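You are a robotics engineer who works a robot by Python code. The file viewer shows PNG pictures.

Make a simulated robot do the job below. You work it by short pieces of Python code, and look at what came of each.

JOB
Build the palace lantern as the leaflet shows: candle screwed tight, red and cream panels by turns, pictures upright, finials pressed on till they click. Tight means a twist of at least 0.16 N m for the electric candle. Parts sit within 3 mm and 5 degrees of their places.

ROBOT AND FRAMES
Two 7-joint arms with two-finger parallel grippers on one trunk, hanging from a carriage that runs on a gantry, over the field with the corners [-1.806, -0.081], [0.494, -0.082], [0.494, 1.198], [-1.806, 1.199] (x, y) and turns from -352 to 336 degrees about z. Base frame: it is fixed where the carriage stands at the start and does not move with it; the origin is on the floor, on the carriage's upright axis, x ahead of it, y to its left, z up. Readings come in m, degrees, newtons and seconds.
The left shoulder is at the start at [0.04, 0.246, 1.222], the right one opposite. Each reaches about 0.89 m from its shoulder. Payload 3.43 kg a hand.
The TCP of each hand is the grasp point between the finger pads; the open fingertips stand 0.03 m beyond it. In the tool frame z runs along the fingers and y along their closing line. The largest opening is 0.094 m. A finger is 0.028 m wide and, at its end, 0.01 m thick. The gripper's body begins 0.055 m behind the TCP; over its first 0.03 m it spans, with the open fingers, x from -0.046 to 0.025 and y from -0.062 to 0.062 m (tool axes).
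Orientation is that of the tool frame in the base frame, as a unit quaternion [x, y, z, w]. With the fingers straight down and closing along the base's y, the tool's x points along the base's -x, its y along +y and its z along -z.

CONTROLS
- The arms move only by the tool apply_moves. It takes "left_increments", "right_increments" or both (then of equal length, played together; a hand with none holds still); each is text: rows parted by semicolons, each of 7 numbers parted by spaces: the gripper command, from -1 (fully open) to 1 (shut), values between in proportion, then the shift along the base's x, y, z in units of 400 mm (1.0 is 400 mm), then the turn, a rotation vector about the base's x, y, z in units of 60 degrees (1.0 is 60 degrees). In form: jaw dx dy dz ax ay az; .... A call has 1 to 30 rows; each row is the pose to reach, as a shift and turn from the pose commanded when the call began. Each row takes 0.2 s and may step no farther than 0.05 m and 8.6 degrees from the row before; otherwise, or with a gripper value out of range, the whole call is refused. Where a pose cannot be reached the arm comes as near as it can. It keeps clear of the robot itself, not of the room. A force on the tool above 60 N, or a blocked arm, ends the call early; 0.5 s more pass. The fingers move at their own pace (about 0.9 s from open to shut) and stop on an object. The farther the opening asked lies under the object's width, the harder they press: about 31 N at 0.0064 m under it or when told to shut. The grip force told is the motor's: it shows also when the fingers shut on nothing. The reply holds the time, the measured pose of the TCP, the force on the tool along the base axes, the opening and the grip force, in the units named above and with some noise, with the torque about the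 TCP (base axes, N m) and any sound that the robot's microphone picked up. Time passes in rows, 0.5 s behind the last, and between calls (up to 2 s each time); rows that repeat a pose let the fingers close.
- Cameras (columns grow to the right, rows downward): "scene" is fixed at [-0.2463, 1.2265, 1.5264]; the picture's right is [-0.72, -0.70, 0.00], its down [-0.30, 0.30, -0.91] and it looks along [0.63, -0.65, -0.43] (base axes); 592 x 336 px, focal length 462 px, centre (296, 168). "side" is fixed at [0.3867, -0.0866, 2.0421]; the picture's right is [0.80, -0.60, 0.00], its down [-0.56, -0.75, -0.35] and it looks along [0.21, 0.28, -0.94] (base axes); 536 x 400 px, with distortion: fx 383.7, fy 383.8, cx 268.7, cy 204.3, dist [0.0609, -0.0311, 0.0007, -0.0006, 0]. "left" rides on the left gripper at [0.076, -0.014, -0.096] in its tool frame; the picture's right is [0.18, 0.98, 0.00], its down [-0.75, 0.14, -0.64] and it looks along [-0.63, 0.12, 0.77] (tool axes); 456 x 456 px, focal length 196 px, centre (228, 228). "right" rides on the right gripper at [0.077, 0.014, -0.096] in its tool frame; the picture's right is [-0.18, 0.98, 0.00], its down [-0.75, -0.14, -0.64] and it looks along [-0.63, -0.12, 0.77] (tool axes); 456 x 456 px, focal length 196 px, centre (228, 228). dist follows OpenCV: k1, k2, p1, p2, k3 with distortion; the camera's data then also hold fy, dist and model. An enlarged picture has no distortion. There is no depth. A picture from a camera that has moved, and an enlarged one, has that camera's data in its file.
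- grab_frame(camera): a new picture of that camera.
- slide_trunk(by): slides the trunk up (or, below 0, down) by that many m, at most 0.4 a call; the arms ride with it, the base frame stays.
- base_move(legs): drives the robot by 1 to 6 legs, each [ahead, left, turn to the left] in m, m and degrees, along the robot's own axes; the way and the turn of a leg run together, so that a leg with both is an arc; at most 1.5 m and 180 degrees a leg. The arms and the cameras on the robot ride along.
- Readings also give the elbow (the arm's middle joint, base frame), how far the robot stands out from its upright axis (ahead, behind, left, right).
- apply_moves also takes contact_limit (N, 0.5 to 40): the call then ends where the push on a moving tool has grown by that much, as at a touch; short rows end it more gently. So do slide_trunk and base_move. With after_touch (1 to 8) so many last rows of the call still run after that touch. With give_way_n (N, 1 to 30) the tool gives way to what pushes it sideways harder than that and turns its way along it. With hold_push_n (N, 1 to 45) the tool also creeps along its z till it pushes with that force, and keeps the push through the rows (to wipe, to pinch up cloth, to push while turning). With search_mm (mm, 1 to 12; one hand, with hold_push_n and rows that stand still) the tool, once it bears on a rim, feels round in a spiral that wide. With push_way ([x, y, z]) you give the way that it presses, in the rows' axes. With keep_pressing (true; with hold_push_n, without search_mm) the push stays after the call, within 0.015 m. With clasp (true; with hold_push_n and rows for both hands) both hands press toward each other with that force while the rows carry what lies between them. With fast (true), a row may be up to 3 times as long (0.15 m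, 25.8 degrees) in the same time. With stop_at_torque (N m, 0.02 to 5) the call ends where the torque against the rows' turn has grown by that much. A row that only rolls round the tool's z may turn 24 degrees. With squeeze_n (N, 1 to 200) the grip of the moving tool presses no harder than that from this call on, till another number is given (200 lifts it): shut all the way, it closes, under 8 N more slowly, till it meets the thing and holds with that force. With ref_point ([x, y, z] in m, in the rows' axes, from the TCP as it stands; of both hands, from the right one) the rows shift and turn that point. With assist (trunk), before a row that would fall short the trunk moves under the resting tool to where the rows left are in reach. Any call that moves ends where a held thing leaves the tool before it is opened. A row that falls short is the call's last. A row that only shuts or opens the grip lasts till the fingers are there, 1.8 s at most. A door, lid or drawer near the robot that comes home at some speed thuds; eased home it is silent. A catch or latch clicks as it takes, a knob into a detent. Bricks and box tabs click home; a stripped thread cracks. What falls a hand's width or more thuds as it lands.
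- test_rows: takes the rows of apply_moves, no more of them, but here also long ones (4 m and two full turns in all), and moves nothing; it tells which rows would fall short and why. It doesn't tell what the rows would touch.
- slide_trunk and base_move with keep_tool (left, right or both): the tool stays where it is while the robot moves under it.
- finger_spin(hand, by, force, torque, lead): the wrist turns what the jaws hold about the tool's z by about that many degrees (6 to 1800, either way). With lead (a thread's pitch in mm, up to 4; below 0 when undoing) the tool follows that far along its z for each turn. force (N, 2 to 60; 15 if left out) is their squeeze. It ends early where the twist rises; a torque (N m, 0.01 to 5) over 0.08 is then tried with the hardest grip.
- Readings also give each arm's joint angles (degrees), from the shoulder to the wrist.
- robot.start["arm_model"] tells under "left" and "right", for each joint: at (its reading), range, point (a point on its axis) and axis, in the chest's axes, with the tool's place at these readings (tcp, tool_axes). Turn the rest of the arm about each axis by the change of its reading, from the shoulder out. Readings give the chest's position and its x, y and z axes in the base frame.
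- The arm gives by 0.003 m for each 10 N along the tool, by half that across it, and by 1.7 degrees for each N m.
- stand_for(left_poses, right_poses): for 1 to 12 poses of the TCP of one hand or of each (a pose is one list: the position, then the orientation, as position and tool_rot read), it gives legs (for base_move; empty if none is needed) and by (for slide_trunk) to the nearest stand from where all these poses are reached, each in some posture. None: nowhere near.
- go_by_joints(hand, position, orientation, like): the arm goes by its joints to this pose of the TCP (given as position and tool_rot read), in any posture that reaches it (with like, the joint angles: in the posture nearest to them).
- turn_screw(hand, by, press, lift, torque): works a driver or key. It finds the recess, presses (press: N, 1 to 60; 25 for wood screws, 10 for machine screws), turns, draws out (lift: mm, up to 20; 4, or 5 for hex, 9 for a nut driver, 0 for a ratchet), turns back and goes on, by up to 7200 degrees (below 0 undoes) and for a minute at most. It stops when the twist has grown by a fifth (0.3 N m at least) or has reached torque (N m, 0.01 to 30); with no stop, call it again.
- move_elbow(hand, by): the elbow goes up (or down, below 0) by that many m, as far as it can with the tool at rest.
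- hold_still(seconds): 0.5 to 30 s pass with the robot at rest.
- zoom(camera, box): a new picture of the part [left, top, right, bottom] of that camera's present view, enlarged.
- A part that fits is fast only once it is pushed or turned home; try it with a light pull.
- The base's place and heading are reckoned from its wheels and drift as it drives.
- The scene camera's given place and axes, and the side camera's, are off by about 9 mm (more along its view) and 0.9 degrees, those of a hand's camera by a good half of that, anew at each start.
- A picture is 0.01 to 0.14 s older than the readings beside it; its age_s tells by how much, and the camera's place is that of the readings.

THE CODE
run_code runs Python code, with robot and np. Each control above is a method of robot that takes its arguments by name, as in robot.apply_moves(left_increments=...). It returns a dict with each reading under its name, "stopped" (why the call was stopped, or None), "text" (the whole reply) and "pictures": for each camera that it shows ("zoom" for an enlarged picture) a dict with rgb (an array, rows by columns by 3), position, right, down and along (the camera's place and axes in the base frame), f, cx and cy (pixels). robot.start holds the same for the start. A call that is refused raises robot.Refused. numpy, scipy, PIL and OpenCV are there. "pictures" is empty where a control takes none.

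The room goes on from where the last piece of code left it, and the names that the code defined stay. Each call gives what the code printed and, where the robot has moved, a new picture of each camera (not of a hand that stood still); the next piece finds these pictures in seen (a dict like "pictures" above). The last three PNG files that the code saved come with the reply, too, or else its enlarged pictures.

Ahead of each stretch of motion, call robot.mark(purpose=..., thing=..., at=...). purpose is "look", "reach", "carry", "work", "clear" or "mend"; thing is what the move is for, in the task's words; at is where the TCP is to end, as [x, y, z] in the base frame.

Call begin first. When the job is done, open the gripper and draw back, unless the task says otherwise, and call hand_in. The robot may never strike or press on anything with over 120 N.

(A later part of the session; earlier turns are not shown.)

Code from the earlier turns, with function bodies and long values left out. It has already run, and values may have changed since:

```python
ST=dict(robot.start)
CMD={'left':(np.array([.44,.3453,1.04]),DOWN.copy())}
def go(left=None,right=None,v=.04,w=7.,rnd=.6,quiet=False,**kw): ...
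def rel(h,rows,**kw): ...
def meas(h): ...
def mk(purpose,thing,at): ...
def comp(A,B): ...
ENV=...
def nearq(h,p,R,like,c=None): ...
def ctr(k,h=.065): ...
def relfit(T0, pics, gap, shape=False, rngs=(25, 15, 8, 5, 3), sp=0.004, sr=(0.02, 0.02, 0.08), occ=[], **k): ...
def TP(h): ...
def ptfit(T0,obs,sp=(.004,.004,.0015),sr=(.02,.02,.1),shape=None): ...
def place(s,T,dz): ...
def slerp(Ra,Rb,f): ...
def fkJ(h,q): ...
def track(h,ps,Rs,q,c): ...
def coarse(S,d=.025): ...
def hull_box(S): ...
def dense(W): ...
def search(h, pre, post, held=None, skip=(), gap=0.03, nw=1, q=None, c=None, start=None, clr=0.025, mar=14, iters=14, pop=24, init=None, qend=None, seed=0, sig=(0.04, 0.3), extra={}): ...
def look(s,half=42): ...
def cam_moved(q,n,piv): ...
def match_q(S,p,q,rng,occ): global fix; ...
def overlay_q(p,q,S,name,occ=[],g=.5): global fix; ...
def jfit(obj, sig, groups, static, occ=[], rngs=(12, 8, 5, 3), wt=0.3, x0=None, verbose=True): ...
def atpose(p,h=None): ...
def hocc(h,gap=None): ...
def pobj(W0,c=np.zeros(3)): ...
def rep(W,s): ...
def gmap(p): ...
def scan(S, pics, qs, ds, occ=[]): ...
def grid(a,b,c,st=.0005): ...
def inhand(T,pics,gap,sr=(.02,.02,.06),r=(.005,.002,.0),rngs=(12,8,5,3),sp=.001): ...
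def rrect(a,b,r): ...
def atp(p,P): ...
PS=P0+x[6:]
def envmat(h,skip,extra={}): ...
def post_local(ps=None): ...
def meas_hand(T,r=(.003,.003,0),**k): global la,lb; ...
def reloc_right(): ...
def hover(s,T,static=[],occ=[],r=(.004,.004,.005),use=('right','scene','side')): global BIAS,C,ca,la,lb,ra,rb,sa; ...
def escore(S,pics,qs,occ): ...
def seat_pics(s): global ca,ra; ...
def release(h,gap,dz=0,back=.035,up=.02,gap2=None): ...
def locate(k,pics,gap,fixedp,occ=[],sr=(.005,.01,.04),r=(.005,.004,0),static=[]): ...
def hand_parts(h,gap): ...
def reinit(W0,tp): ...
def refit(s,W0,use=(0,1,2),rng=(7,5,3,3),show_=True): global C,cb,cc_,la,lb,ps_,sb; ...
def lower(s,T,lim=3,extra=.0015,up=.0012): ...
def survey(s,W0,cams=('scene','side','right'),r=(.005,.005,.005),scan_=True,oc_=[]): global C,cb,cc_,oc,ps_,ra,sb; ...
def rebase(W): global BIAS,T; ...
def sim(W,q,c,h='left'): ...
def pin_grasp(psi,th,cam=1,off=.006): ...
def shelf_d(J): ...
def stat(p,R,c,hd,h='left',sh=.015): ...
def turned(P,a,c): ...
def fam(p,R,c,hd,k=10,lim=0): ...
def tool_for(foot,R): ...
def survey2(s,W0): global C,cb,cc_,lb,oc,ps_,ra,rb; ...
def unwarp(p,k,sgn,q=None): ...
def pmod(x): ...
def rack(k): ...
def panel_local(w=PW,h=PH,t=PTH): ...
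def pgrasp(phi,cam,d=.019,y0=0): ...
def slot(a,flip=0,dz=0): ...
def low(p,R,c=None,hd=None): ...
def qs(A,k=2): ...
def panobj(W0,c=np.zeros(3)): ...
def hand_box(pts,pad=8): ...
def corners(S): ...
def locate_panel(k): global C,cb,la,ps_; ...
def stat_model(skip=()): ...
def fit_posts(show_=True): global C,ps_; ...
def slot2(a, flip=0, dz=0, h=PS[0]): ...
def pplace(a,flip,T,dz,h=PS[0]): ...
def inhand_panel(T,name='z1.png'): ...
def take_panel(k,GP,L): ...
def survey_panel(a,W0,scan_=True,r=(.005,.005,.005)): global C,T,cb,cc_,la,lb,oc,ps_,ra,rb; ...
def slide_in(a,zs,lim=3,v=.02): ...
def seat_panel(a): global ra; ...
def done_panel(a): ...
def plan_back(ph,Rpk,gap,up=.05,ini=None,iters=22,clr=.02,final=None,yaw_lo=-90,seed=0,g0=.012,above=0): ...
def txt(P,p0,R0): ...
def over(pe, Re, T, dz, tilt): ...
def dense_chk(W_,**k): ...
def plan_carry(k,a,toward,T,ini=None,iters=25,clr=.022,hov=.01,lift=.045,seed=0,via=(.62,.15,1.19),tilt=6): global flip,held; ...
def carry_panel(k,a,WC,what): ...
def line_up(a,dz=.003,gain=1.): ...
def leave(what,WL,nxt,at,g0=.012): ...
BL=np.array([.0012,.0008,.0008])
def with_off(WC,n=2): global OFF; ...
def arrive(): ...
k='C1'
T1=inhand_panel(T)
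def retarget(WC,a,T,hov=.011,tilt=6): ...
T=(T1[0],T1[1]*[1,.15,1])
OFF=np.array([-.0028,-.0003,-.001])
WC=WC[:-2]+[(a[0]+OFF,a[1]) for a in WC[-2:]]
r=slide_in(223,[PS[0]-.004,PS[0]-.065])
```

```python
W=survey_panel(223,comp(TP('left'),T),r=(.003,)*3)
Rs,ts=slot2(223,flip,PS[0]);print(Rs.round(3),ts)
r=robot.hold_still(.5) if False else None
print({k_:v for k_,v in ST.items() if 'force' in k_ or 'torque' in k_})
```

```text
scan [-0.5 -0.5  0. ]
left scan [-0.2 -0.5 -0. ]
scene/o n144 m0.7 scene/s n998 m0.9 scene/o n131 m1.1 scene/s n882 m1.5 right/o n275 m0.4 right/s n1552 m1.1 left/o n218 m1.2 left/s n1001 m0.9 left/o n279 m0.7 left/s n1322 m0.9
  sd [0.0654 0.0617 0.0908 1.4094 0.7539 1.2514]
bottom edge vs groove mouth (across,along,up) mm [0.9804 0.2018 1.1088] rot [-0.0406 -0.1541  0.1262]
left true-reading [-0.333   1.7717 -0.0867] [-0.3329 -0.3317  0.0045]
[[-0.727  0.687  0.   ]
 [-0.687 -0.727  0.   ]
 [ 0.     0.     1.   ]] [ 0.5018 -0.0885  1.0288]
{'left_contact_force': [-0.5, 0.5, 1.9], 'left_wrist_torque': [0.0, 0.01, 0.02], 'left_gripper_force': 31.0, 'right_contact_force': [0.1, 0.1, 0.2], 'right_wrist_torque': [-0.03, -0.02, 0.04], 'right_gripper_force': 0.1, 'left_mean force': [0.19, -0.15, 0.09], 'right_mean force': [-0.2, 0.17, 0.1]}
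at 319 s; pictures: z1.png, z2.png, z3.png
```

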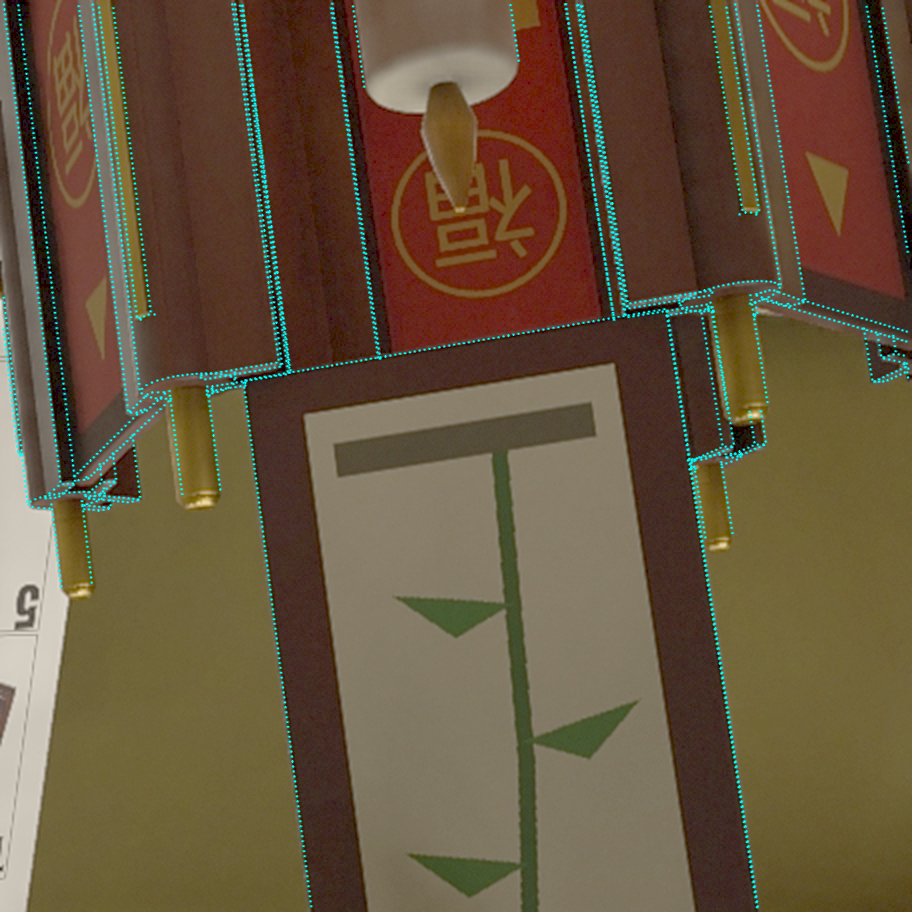

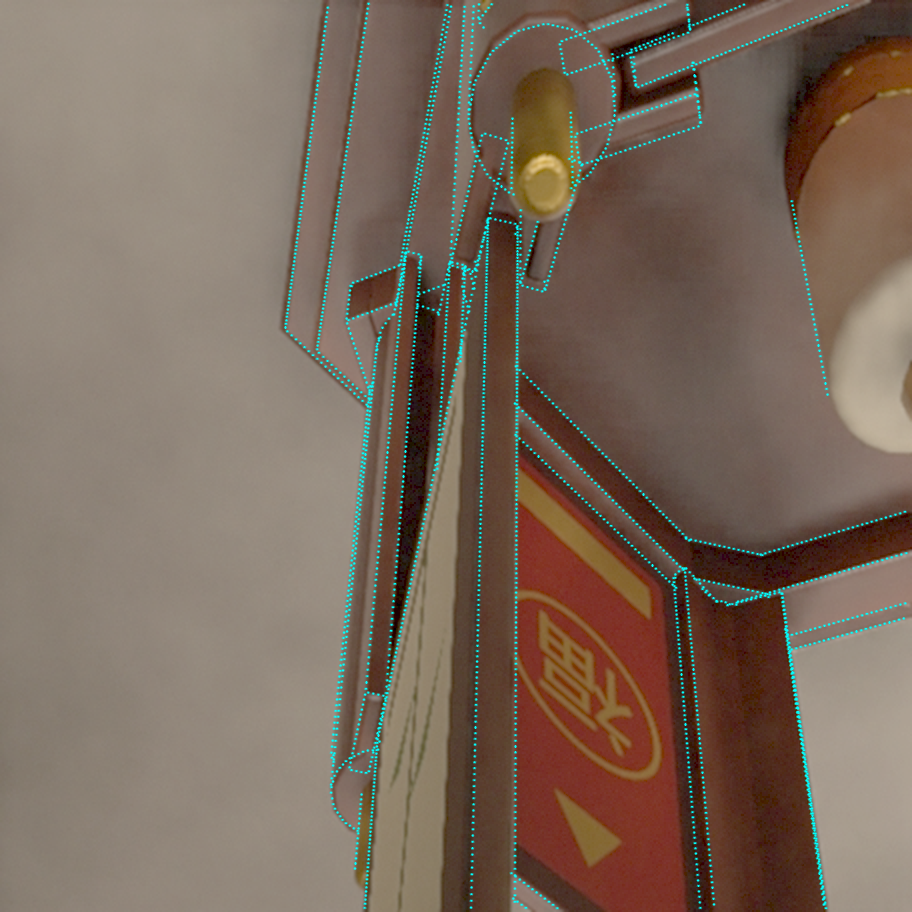

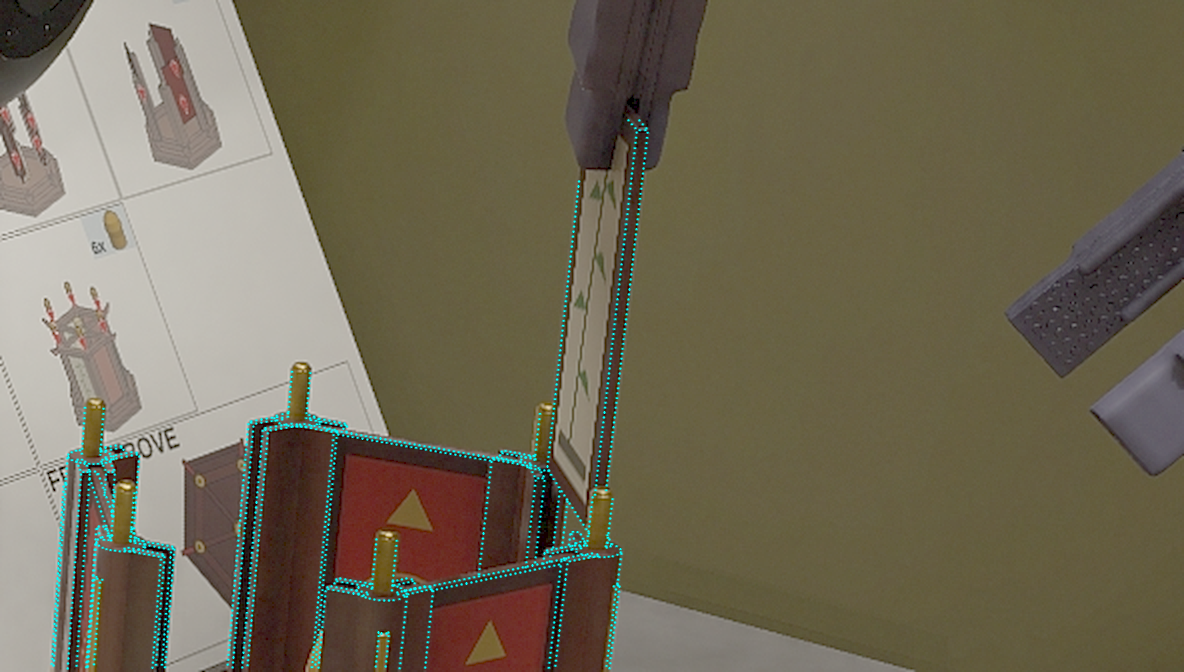

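```python
r=slide_in(223,[PS[0]+.0012,PS[0]-.004,PS[0]-.065])
W=survey_panel(223,comp(TP('left'),T),r=(.003,)*3)
```

```text
STOPPED stopped in row 3 (left hand): the force on the tool changed by as much as was asked; the commanded pose now lies on the row's line, as far along as the tool got
left [ 0.4978 -0.0876  1.1724] F [1.0, -0.8, 1.2] T [-0.02, 0.0, -0.02] gap 0.0032 g 30.9 q [7.6, 5.5, -60.8, 108.7, -30.5, -94.5, 70.4] el [0.4847, 0.2973, 1.2863]
  | left joints allow a turn about the tool's z of: [270.0, -170.0]
  | stopped in row 3 (left hand): the force on the tool changed by as much as was asked; the commanded pose now lies on the row's line, as far along as the tool got
moved [-0.3  0.3  0.1] asked [  0.243    0.6437 -66.1156]
scan [-0.5 -0.5  0.5]
left scan [-1.1  0.1 -0. ]
scene/o n143 m0.8 scene/s n1000 m0.9 scene/o n131 m1.3 scene/s n860 m1.4 right/o n272 m0.5 right/s n1559 m1.0 left/o n224 m1.3 left/s n1006 m0.9 left/o n272 m0.8 left/s n1320 m0.9
  sd [0.0679 0.0642 0.0901 1.3623 0.7756 1.3899]
bottom edge vs groove mouth (across,along,up) mm [1.2269 0.0257 1.0801] rot [-0.0131 -0.1422  0.1167]
left true-reading [-0.5968  1.5119  0.6121] [-0.1674 -0.2083 -0.0669]
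at 320 s; pictures: scene, side, z1.png, z2.png, z3.png
```

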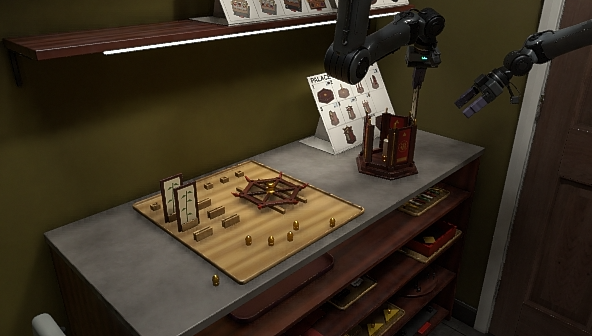

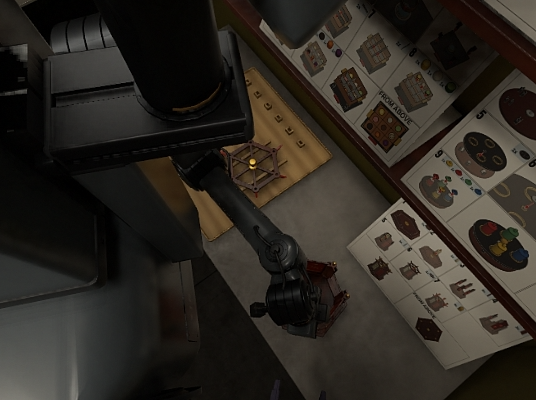

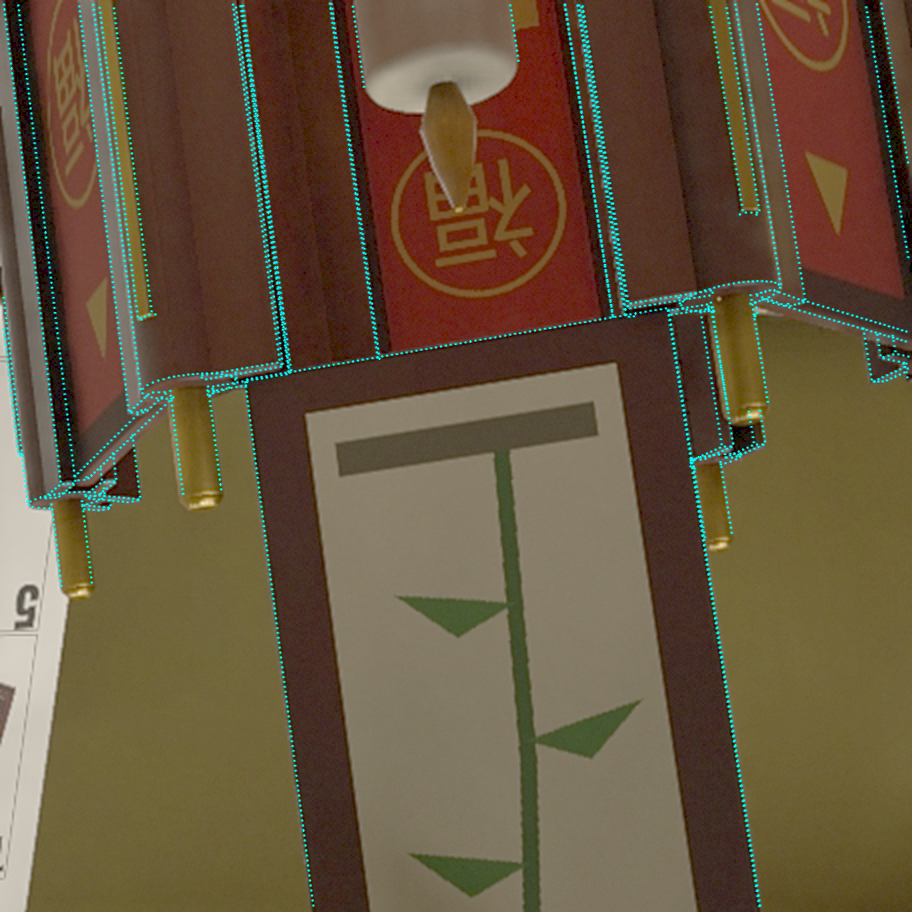

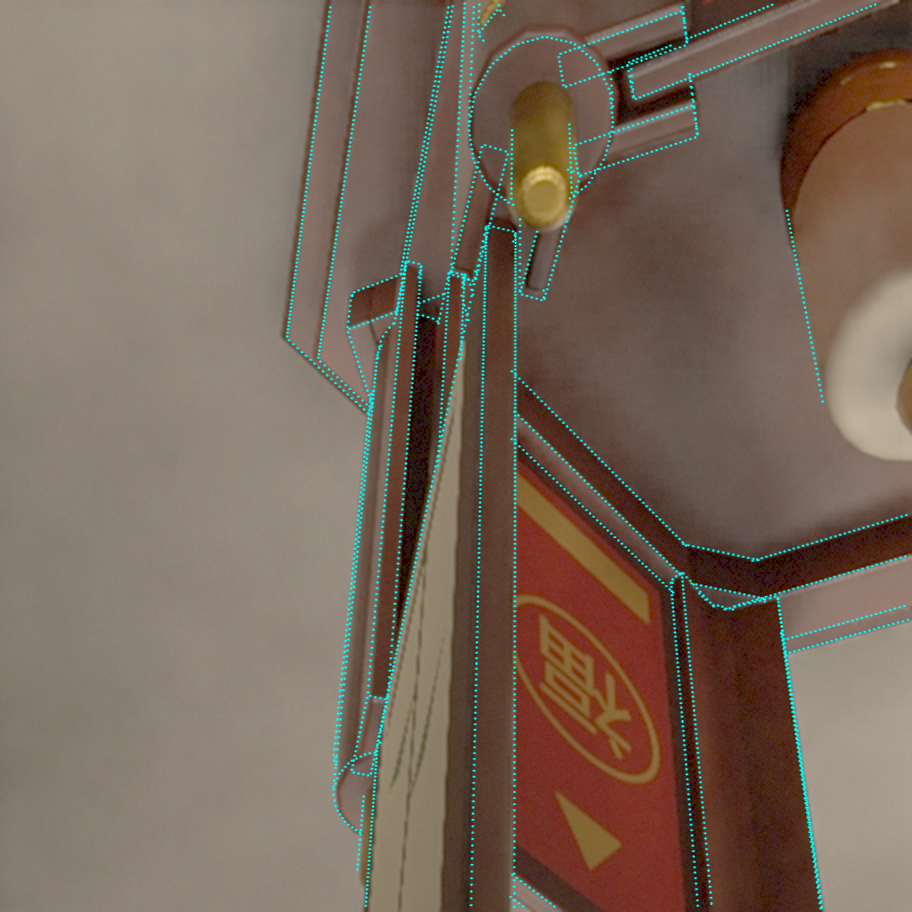

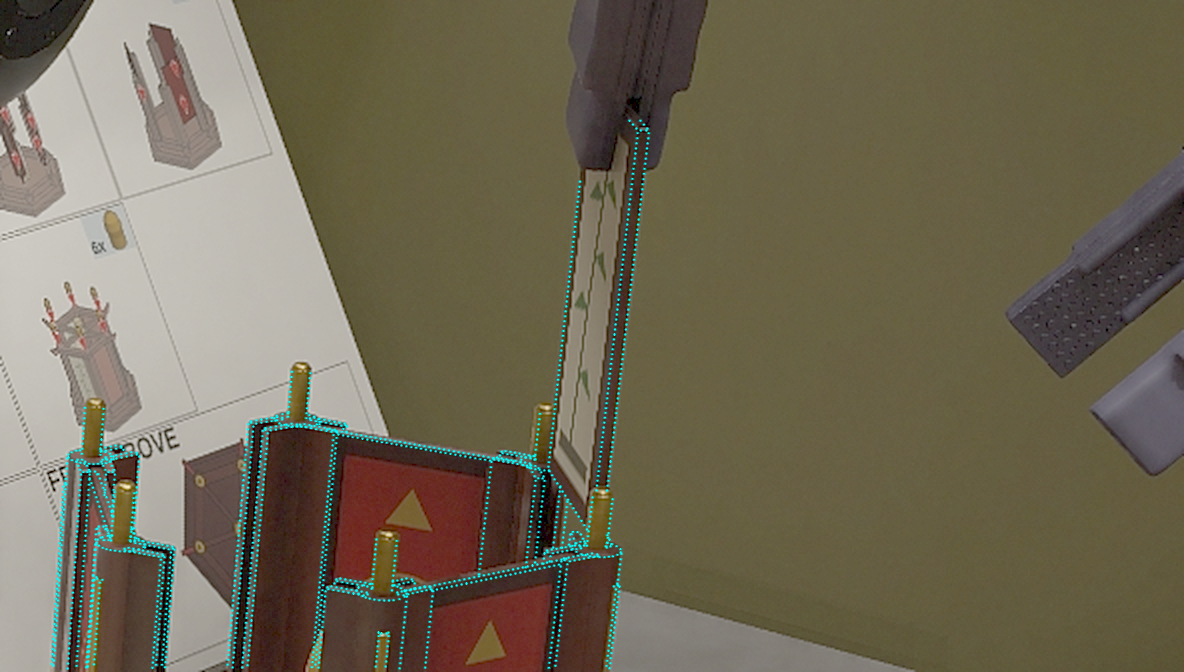

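```python
W=line_up(223,.0028,1.15)
```

```text
left [ 0.499  -0.0874  1.1732] F [0.4, 0.2, -1.1] T [-0.01, 0.02, -0.02] gap 0.0032 g 31.7 q [7.9, 5.8, -61.0, 108.9, -30.5, -94.6, 70.4] el [0.4844, 0.3021, 1.2851]
  | left joints allow a turn about the tool's z of: [270.0, -170.0]
  left err mm [ 1.1 -2.1 -1.5] deg [ 0.04 -0.19 -0.17]
scan [ 1.   0.5 -0.5]
left scan [ 1.  -1.4 -0. ]
scene/o n150 m0.6 scene/s n1004 m0.8 scene/o n145 m1.0 scene/s n887 m1.3 right/o n271 m0.7 right/s n1583 m1.0 left/o n223 m1.1 left/s n1021 m0.8 left/o n282 m1.0 left/s n1324 m0.9
  sd [0.0649 0.0627 0.0861 1.382  0.7235 1.1573]
bottom edge vs groove mouth (across,along,up) mm [-0.9784  0.9364  2.1726] rot [ 0.3003  0.1636 -0.0795]
left true-reading [0.4821 1.5533 0.5536] [-0.0962  0.0719  0.0498]
at 321 s; pictures: scene, side, z1.png, z2.png, z3.png
```

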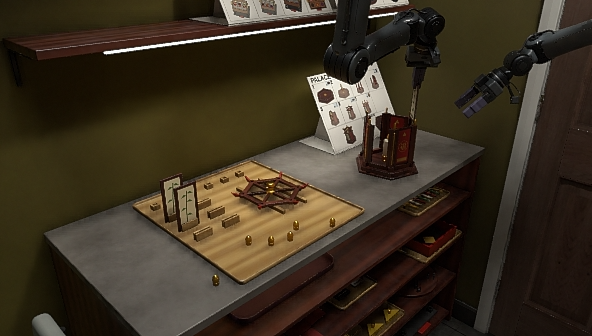

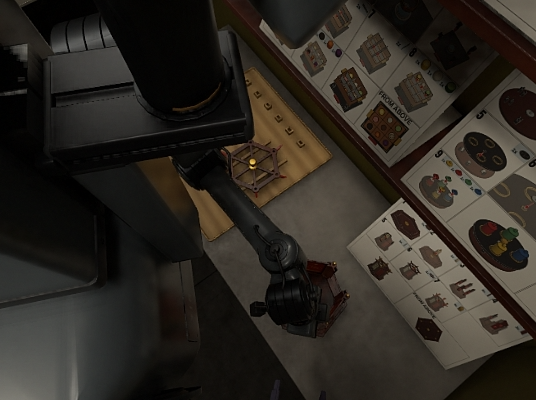

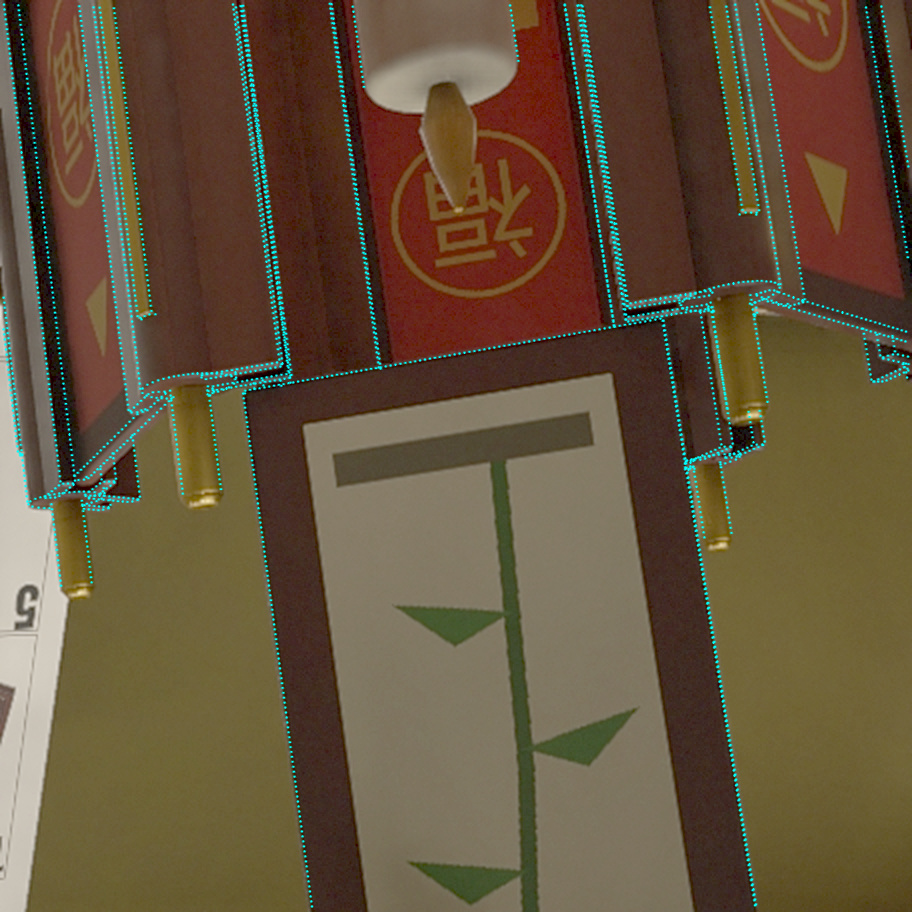

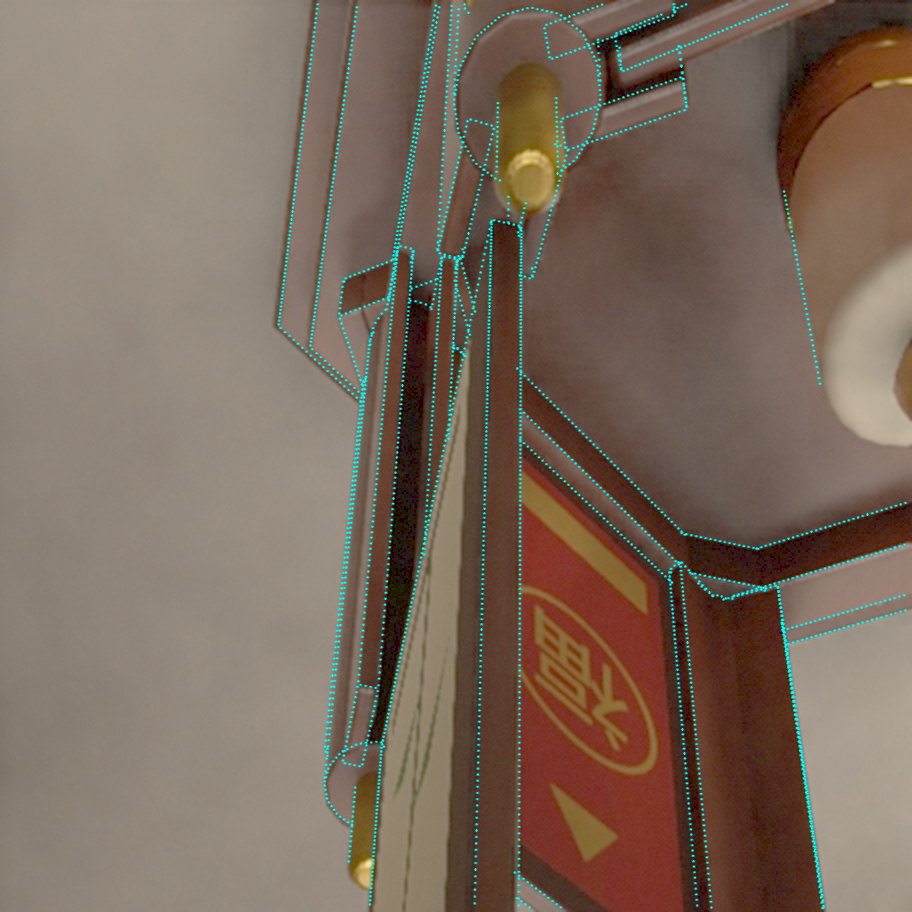

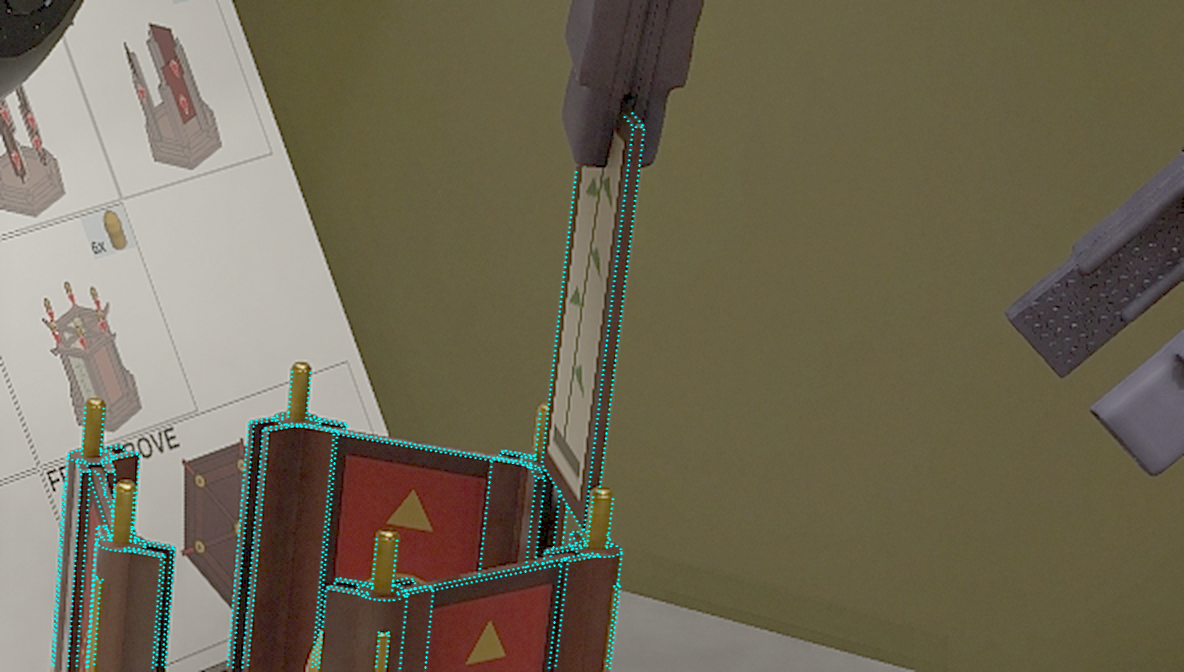

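```python
m0=meas('left')[0]
r=rel('left',[(None,[-.0002,0,-.004]),(None,[-.0005,0,-.02]),(None,[-.0008,.0003,-.04]),(None,[-.0008,.0003,-.06])],contact_limit=3)
print((meas('left')[0]-m0)*1000)
if r['stopped']:CMD['left']=(meas('left')[0]+BL,meas('left')[1])
W=survey_panel(223,comp(TP('left'),T),r=(.003,)*3)
```

```text
STOPPED stopped in row 2 (left hand): the force on the tool changed by as much as was asked; the commanded pose now lies on the row's line, as far along as the tool got
left [ 0.4994 -0.0883  1.1717] F [-0.9, -0.2, 0.5] T [0.0, 0.02, -0.02] gap 0.0032 g 31.0 q [8.0, 5.9, -61.2, 108.8, -30.4, -94.3, 70.4] el [0.4858, 0.3008, 1.2851]
  | left joints allow a turn about the tool's z of: [270.0, -170.0]
  | stopped in row 2 (left hand): the force on the tool changed by as much as was asked; the commanded pose now lies on the row's line, as far along as the tool got
[ 0.4 -0.9 -1.5]
scan [-1.  2.  0.]
left scan [-0.8 -0.5 -0. ]
scene/o n148 m0.4 scene/s n1004 m1.1 scene/o n146 m0.9 scene/s n864 m1.4 right/o n274 m0.4 right/s n1552 m1.0 left/o n228 m1.3 left/s n1032 m0.8 left/o n271 m0.8 left/s n1368 m0.9
  sd [0.0627 0.0607 0.0895 1.3247 0.7532 1.2402]
bottom edge vs groove mouth (across,along,up) mm [-0.8538  0.4188  0.9616] rot [0.2675 0.2877 0.0832]
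left true-reading [-0.8504  2.5987  0.3488] [-0.1226 -0.1489  0.038 ]
at 322 s; pictures: scene, side, z1.png, z2.png, z3.png
```

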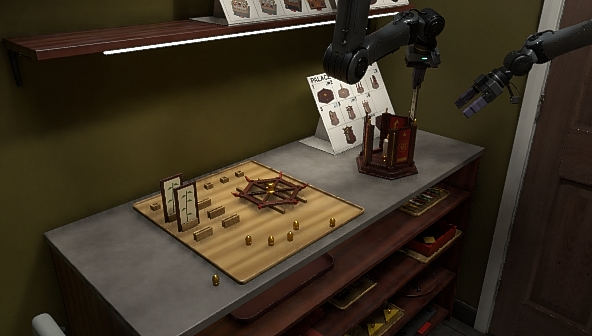

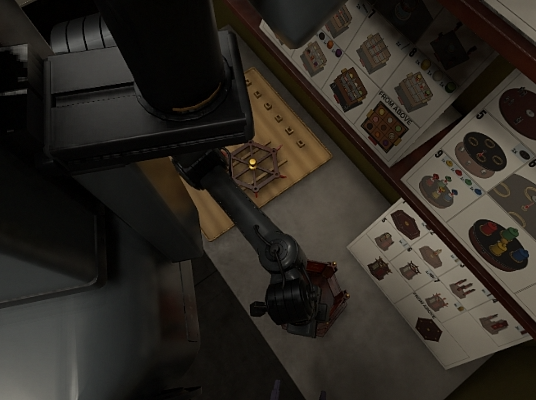

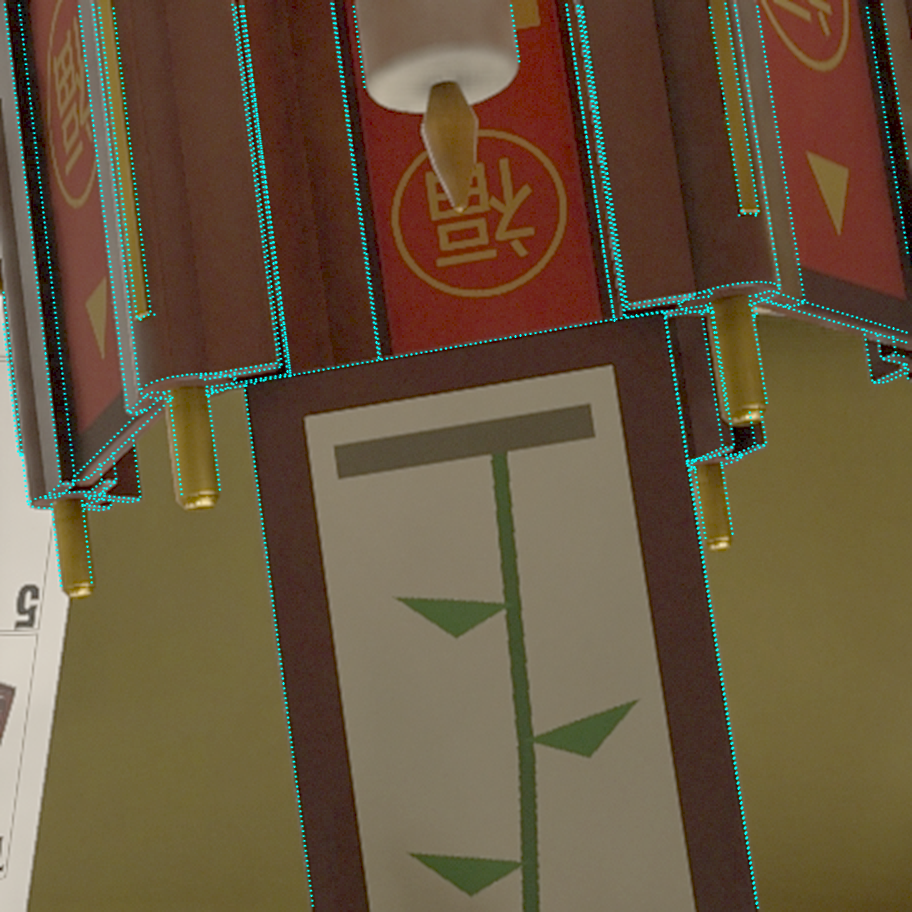

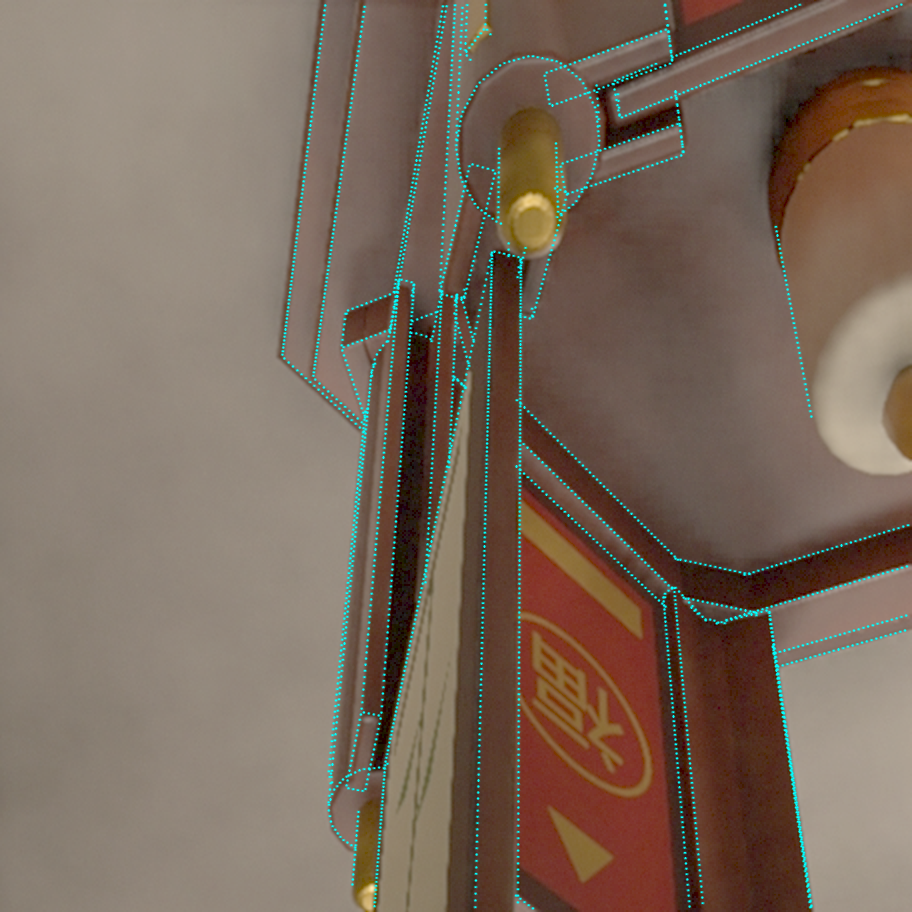

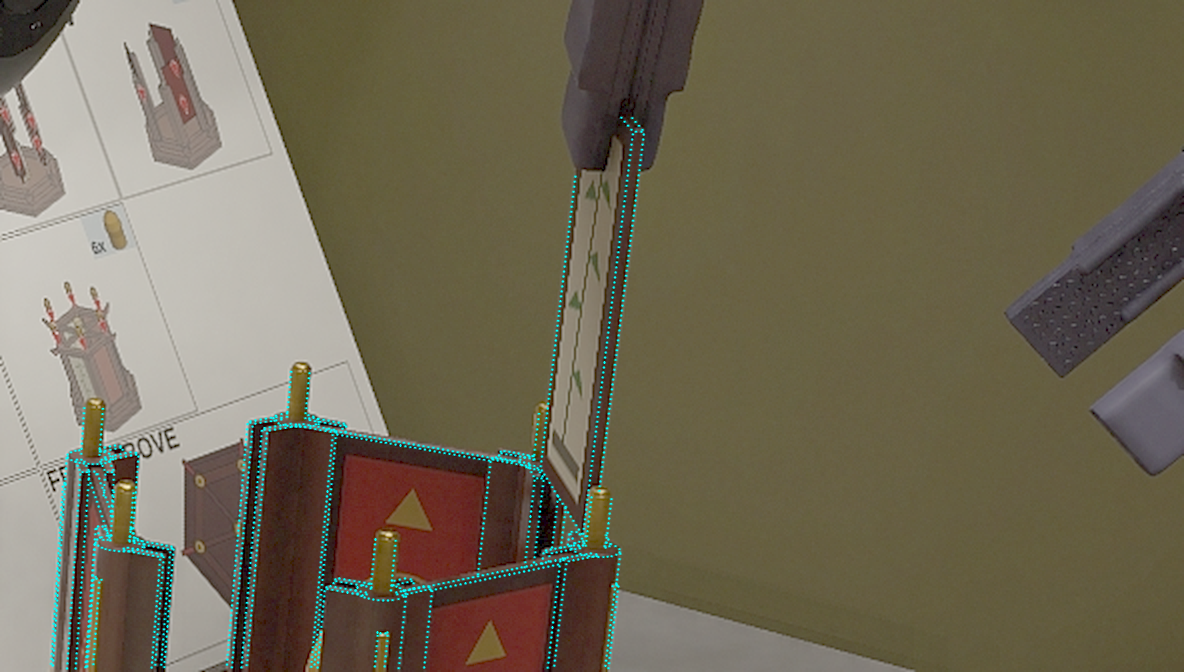

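```python
m0=meas('left')[0];o=Rs[:,0]*.00085;z=np.array([0,0,1.])
r=rel('left',[(None,o*.5+z*.0012),(None,o+z*.0012),(None,o+z*.0005),(None,o-z*.004),(None,o-z*.02),(None,o-z*.04),(None,o-z*.06)],contact_limit=3)
print((meas('left')[0]-m0)*1000)
if r['stopped']:CMD['left']=(meas('left')[0]+[-.0003,.0018,.0004],meas('left')[1])
W=survey_panel(223,comp(TP('left'),T),r=(.003,)*3)
```

```text
STOPPED stopped in row 5 (left hand): the force on the tool changed by as much as was asked; the commanded pose now lies on the row's line, as far along as the tool got
left [ 0.4991 -0.0885  1.1715] F [-0.6, 0.4, -0.5] T [0.0, 0.01, -0.02] gap 0.0032 g 30.7 q [8.0, 5.9, -61.3, 108.7, -30.3, -94.3, 70.4] el [0.4842, 0.3004, 1.2844]
  | left joints allow a turn about the tool's z of: [270.0, -170.0]
  | stopped in row 5 (left hand): the force on the tool changed by as much as was asked; the commanded pose now lies on the row's line, as far along as the tool got
[-0.3 -0.2 -0.2]
scan [0.5 1.  0. ]
left scan [-0.2 -0.5 -0. ]
scene/o n148 m0.4 scene/s n996 m0.8 scene/o n144 m1.1 scene/s n871 m1.3 right/o n270 m0.5 right/s n1567 m1.0 left/o n226 m1.1 left/s n1023 m0.8 left/o n280 m0.9 left/s n1347 m0.9
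  sd [0.0654 0.0627 0.0898 1.3925 0.7279 1.1973]
bottom edge vs groove mouth (across,along,up) mm [-0.7386  0.6879  0.7348] rot [0.3116 0.2431 0.0277]
left true-reading [-0.3449  2.6442  0.7786] [-0.0806 -0.0293 -0.0073]
at 323 s; pictures: scene, side, z1.png, z2.png, z3.png
```

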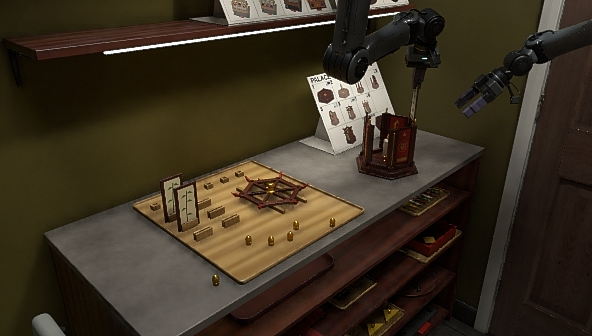

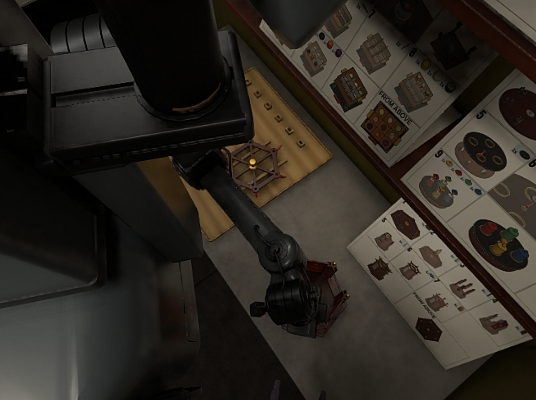

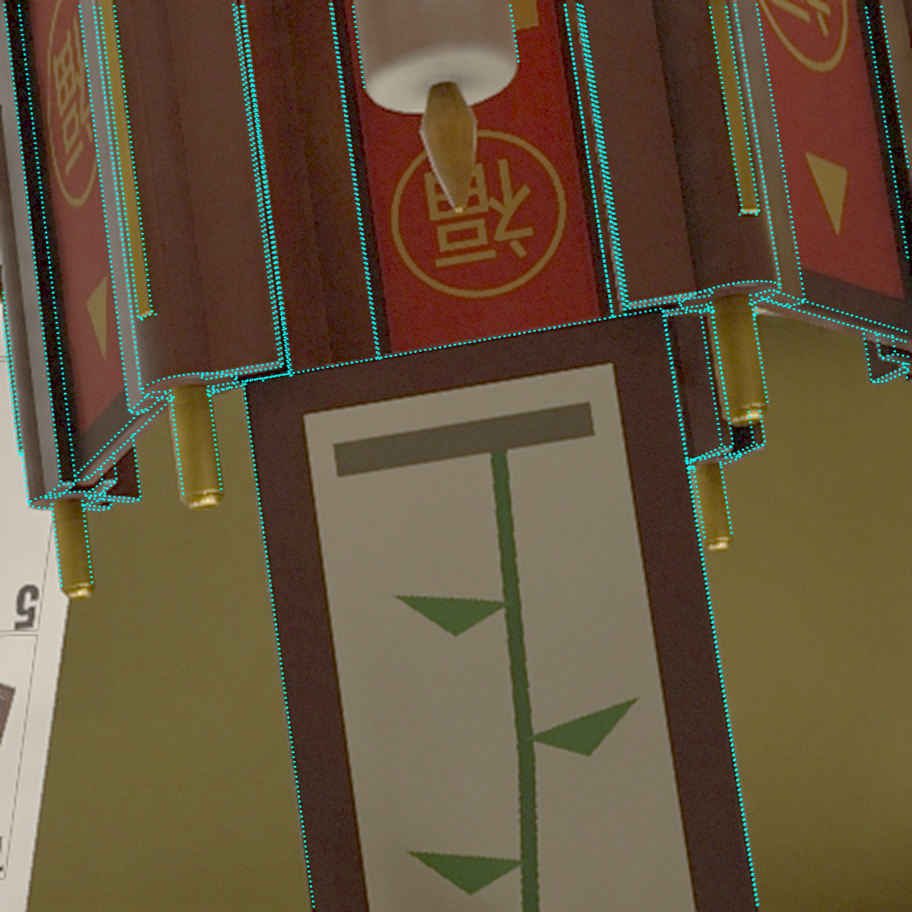

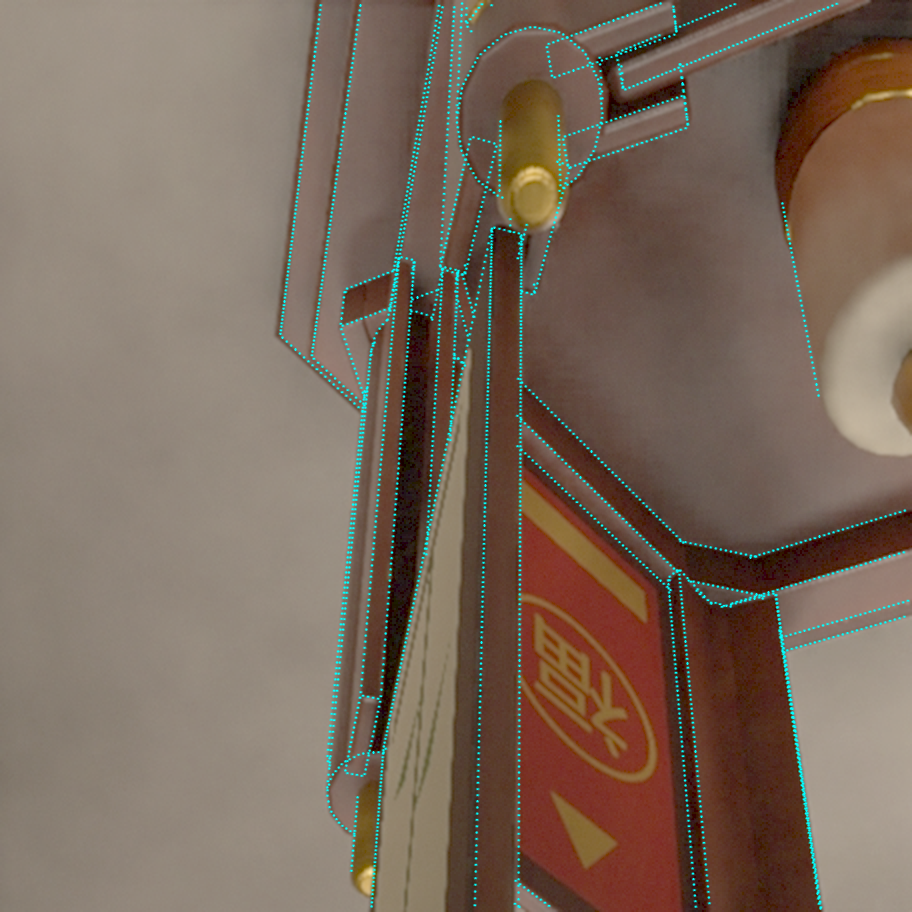

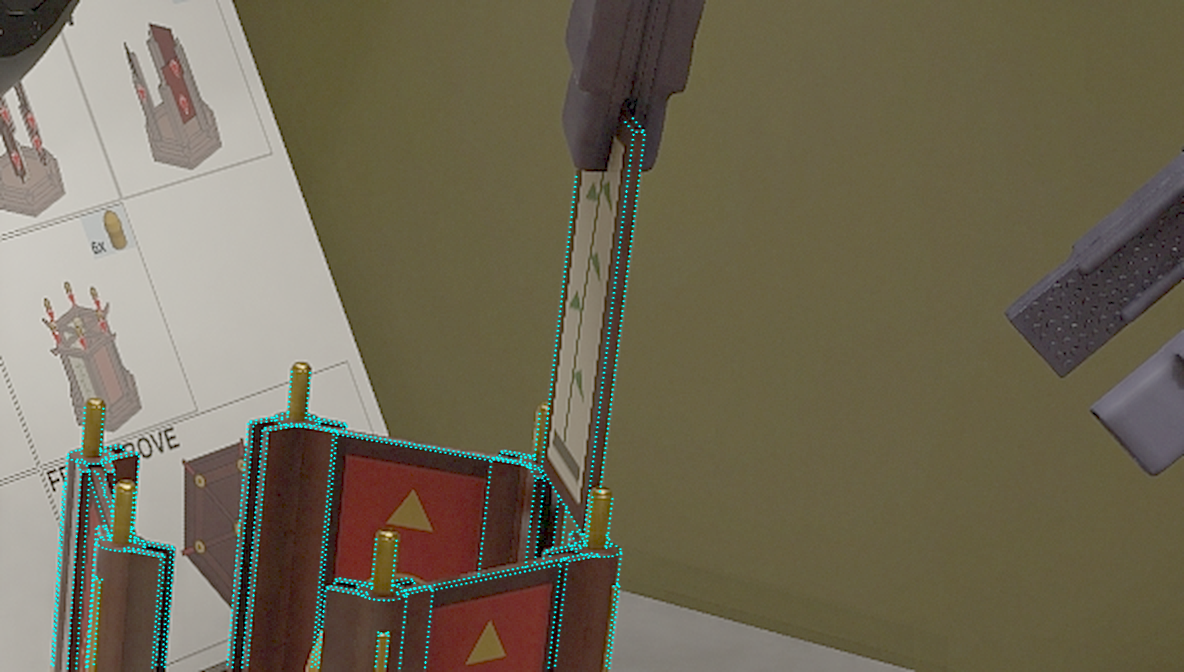

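```python
m0=meas('left')[0];o=Rs[:,0]*.0013
r=rel('left',[(None,o*min(1,i/5)) for i in range(1,9)],hold_push_n=2,push_way=[0,0,-1])
print(r['text'][-700:]);print((meas('left')[0]-m0)*1000)
CMD['left']=(meas('left')[0]+[-.0003,.002,.0005],meas('left')[1])
W=survey_panel(223,comp(TP('left'),T),r=(.003,)*3)
```

```text
left [ 0.4979 -0.0883  1.1669] F [0.2, -0.1, -0.5] T [0.03, 0.01, 0.01] gap 0.0032 g 31.0 q [8.7, 6.3, -62.2, 107.9, -30.0, -93.4, 71.2] el [0.4913, 0.2982, 1.2876]
  | left joints allow a turn about the tool's z of: [280.0, -170.0]
elbow: [0.4913, 0.2982, 1.2876]
right_position: [0.3725, -0.2064, 1.0909]
right_tool_rot: [-0.328, 0.866, 0.134, 0.352]
right_contact_force: [0.7, 0.3, 0.0]
right_mean force: [-0.32, 0.34, -0.14]
right_wrist_torque: [0.01, 0.0, -0.03]
right_finger_gap: 0.0917
right_gripper_force: 0.0
right_joint angles: [-41.6, 35.4, 7.6, 111.4, -54.9, -7.7, 1.9]
right_elbow: [-0.0138, -0.2397, 1.3936]
left joints allow a turn about the tool's z of: [280.0, -170.0]
trunk travel left (down, up): [-0.773, 0.008]
robot x, y, heading: [0.2815, 0.1171, -25.3]
stands out: [0.308, 0.192, 0.329, 0.518]
chest position: [0.2847, 0.1141, 1.6185]
chest axes: [[0.905, -0.4254, 0.0], [0.4254, 0.905, 0.0], [0.0, 0.0, 1.0]]
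[-1.2  0.2 -4.6]
scan [ 0.5 -0.5 -0.5]
left scan [-0.2 -0.2 -0. ]
scene/o n142 m0.6 scene/s n1000 m0.9 scene/o n141 m1.0 scene/s n886 m1.3 right/o n269 m0.6 right/s n1503 m1.0 left/o n228 m1.2 left/s n1036 m0.7 left/o n284 m1.0 left/s n1335 m0.9
  sd [0.0688 0.0671 0.0915 1.3596 0.7165 1.2318]
bottom edge vs groove mouth (across,along,up) mm [ 0.389   0.7253 -4.8471] rot [ 0.2536  0.2363 -0.1036]
left true-reading [ 0.3     1.5271 -0.1092] [-0.1049  0.051   0.0239]
at 325 s; pictures: scene, left, side, z1.png, z2.png, z3.png
```

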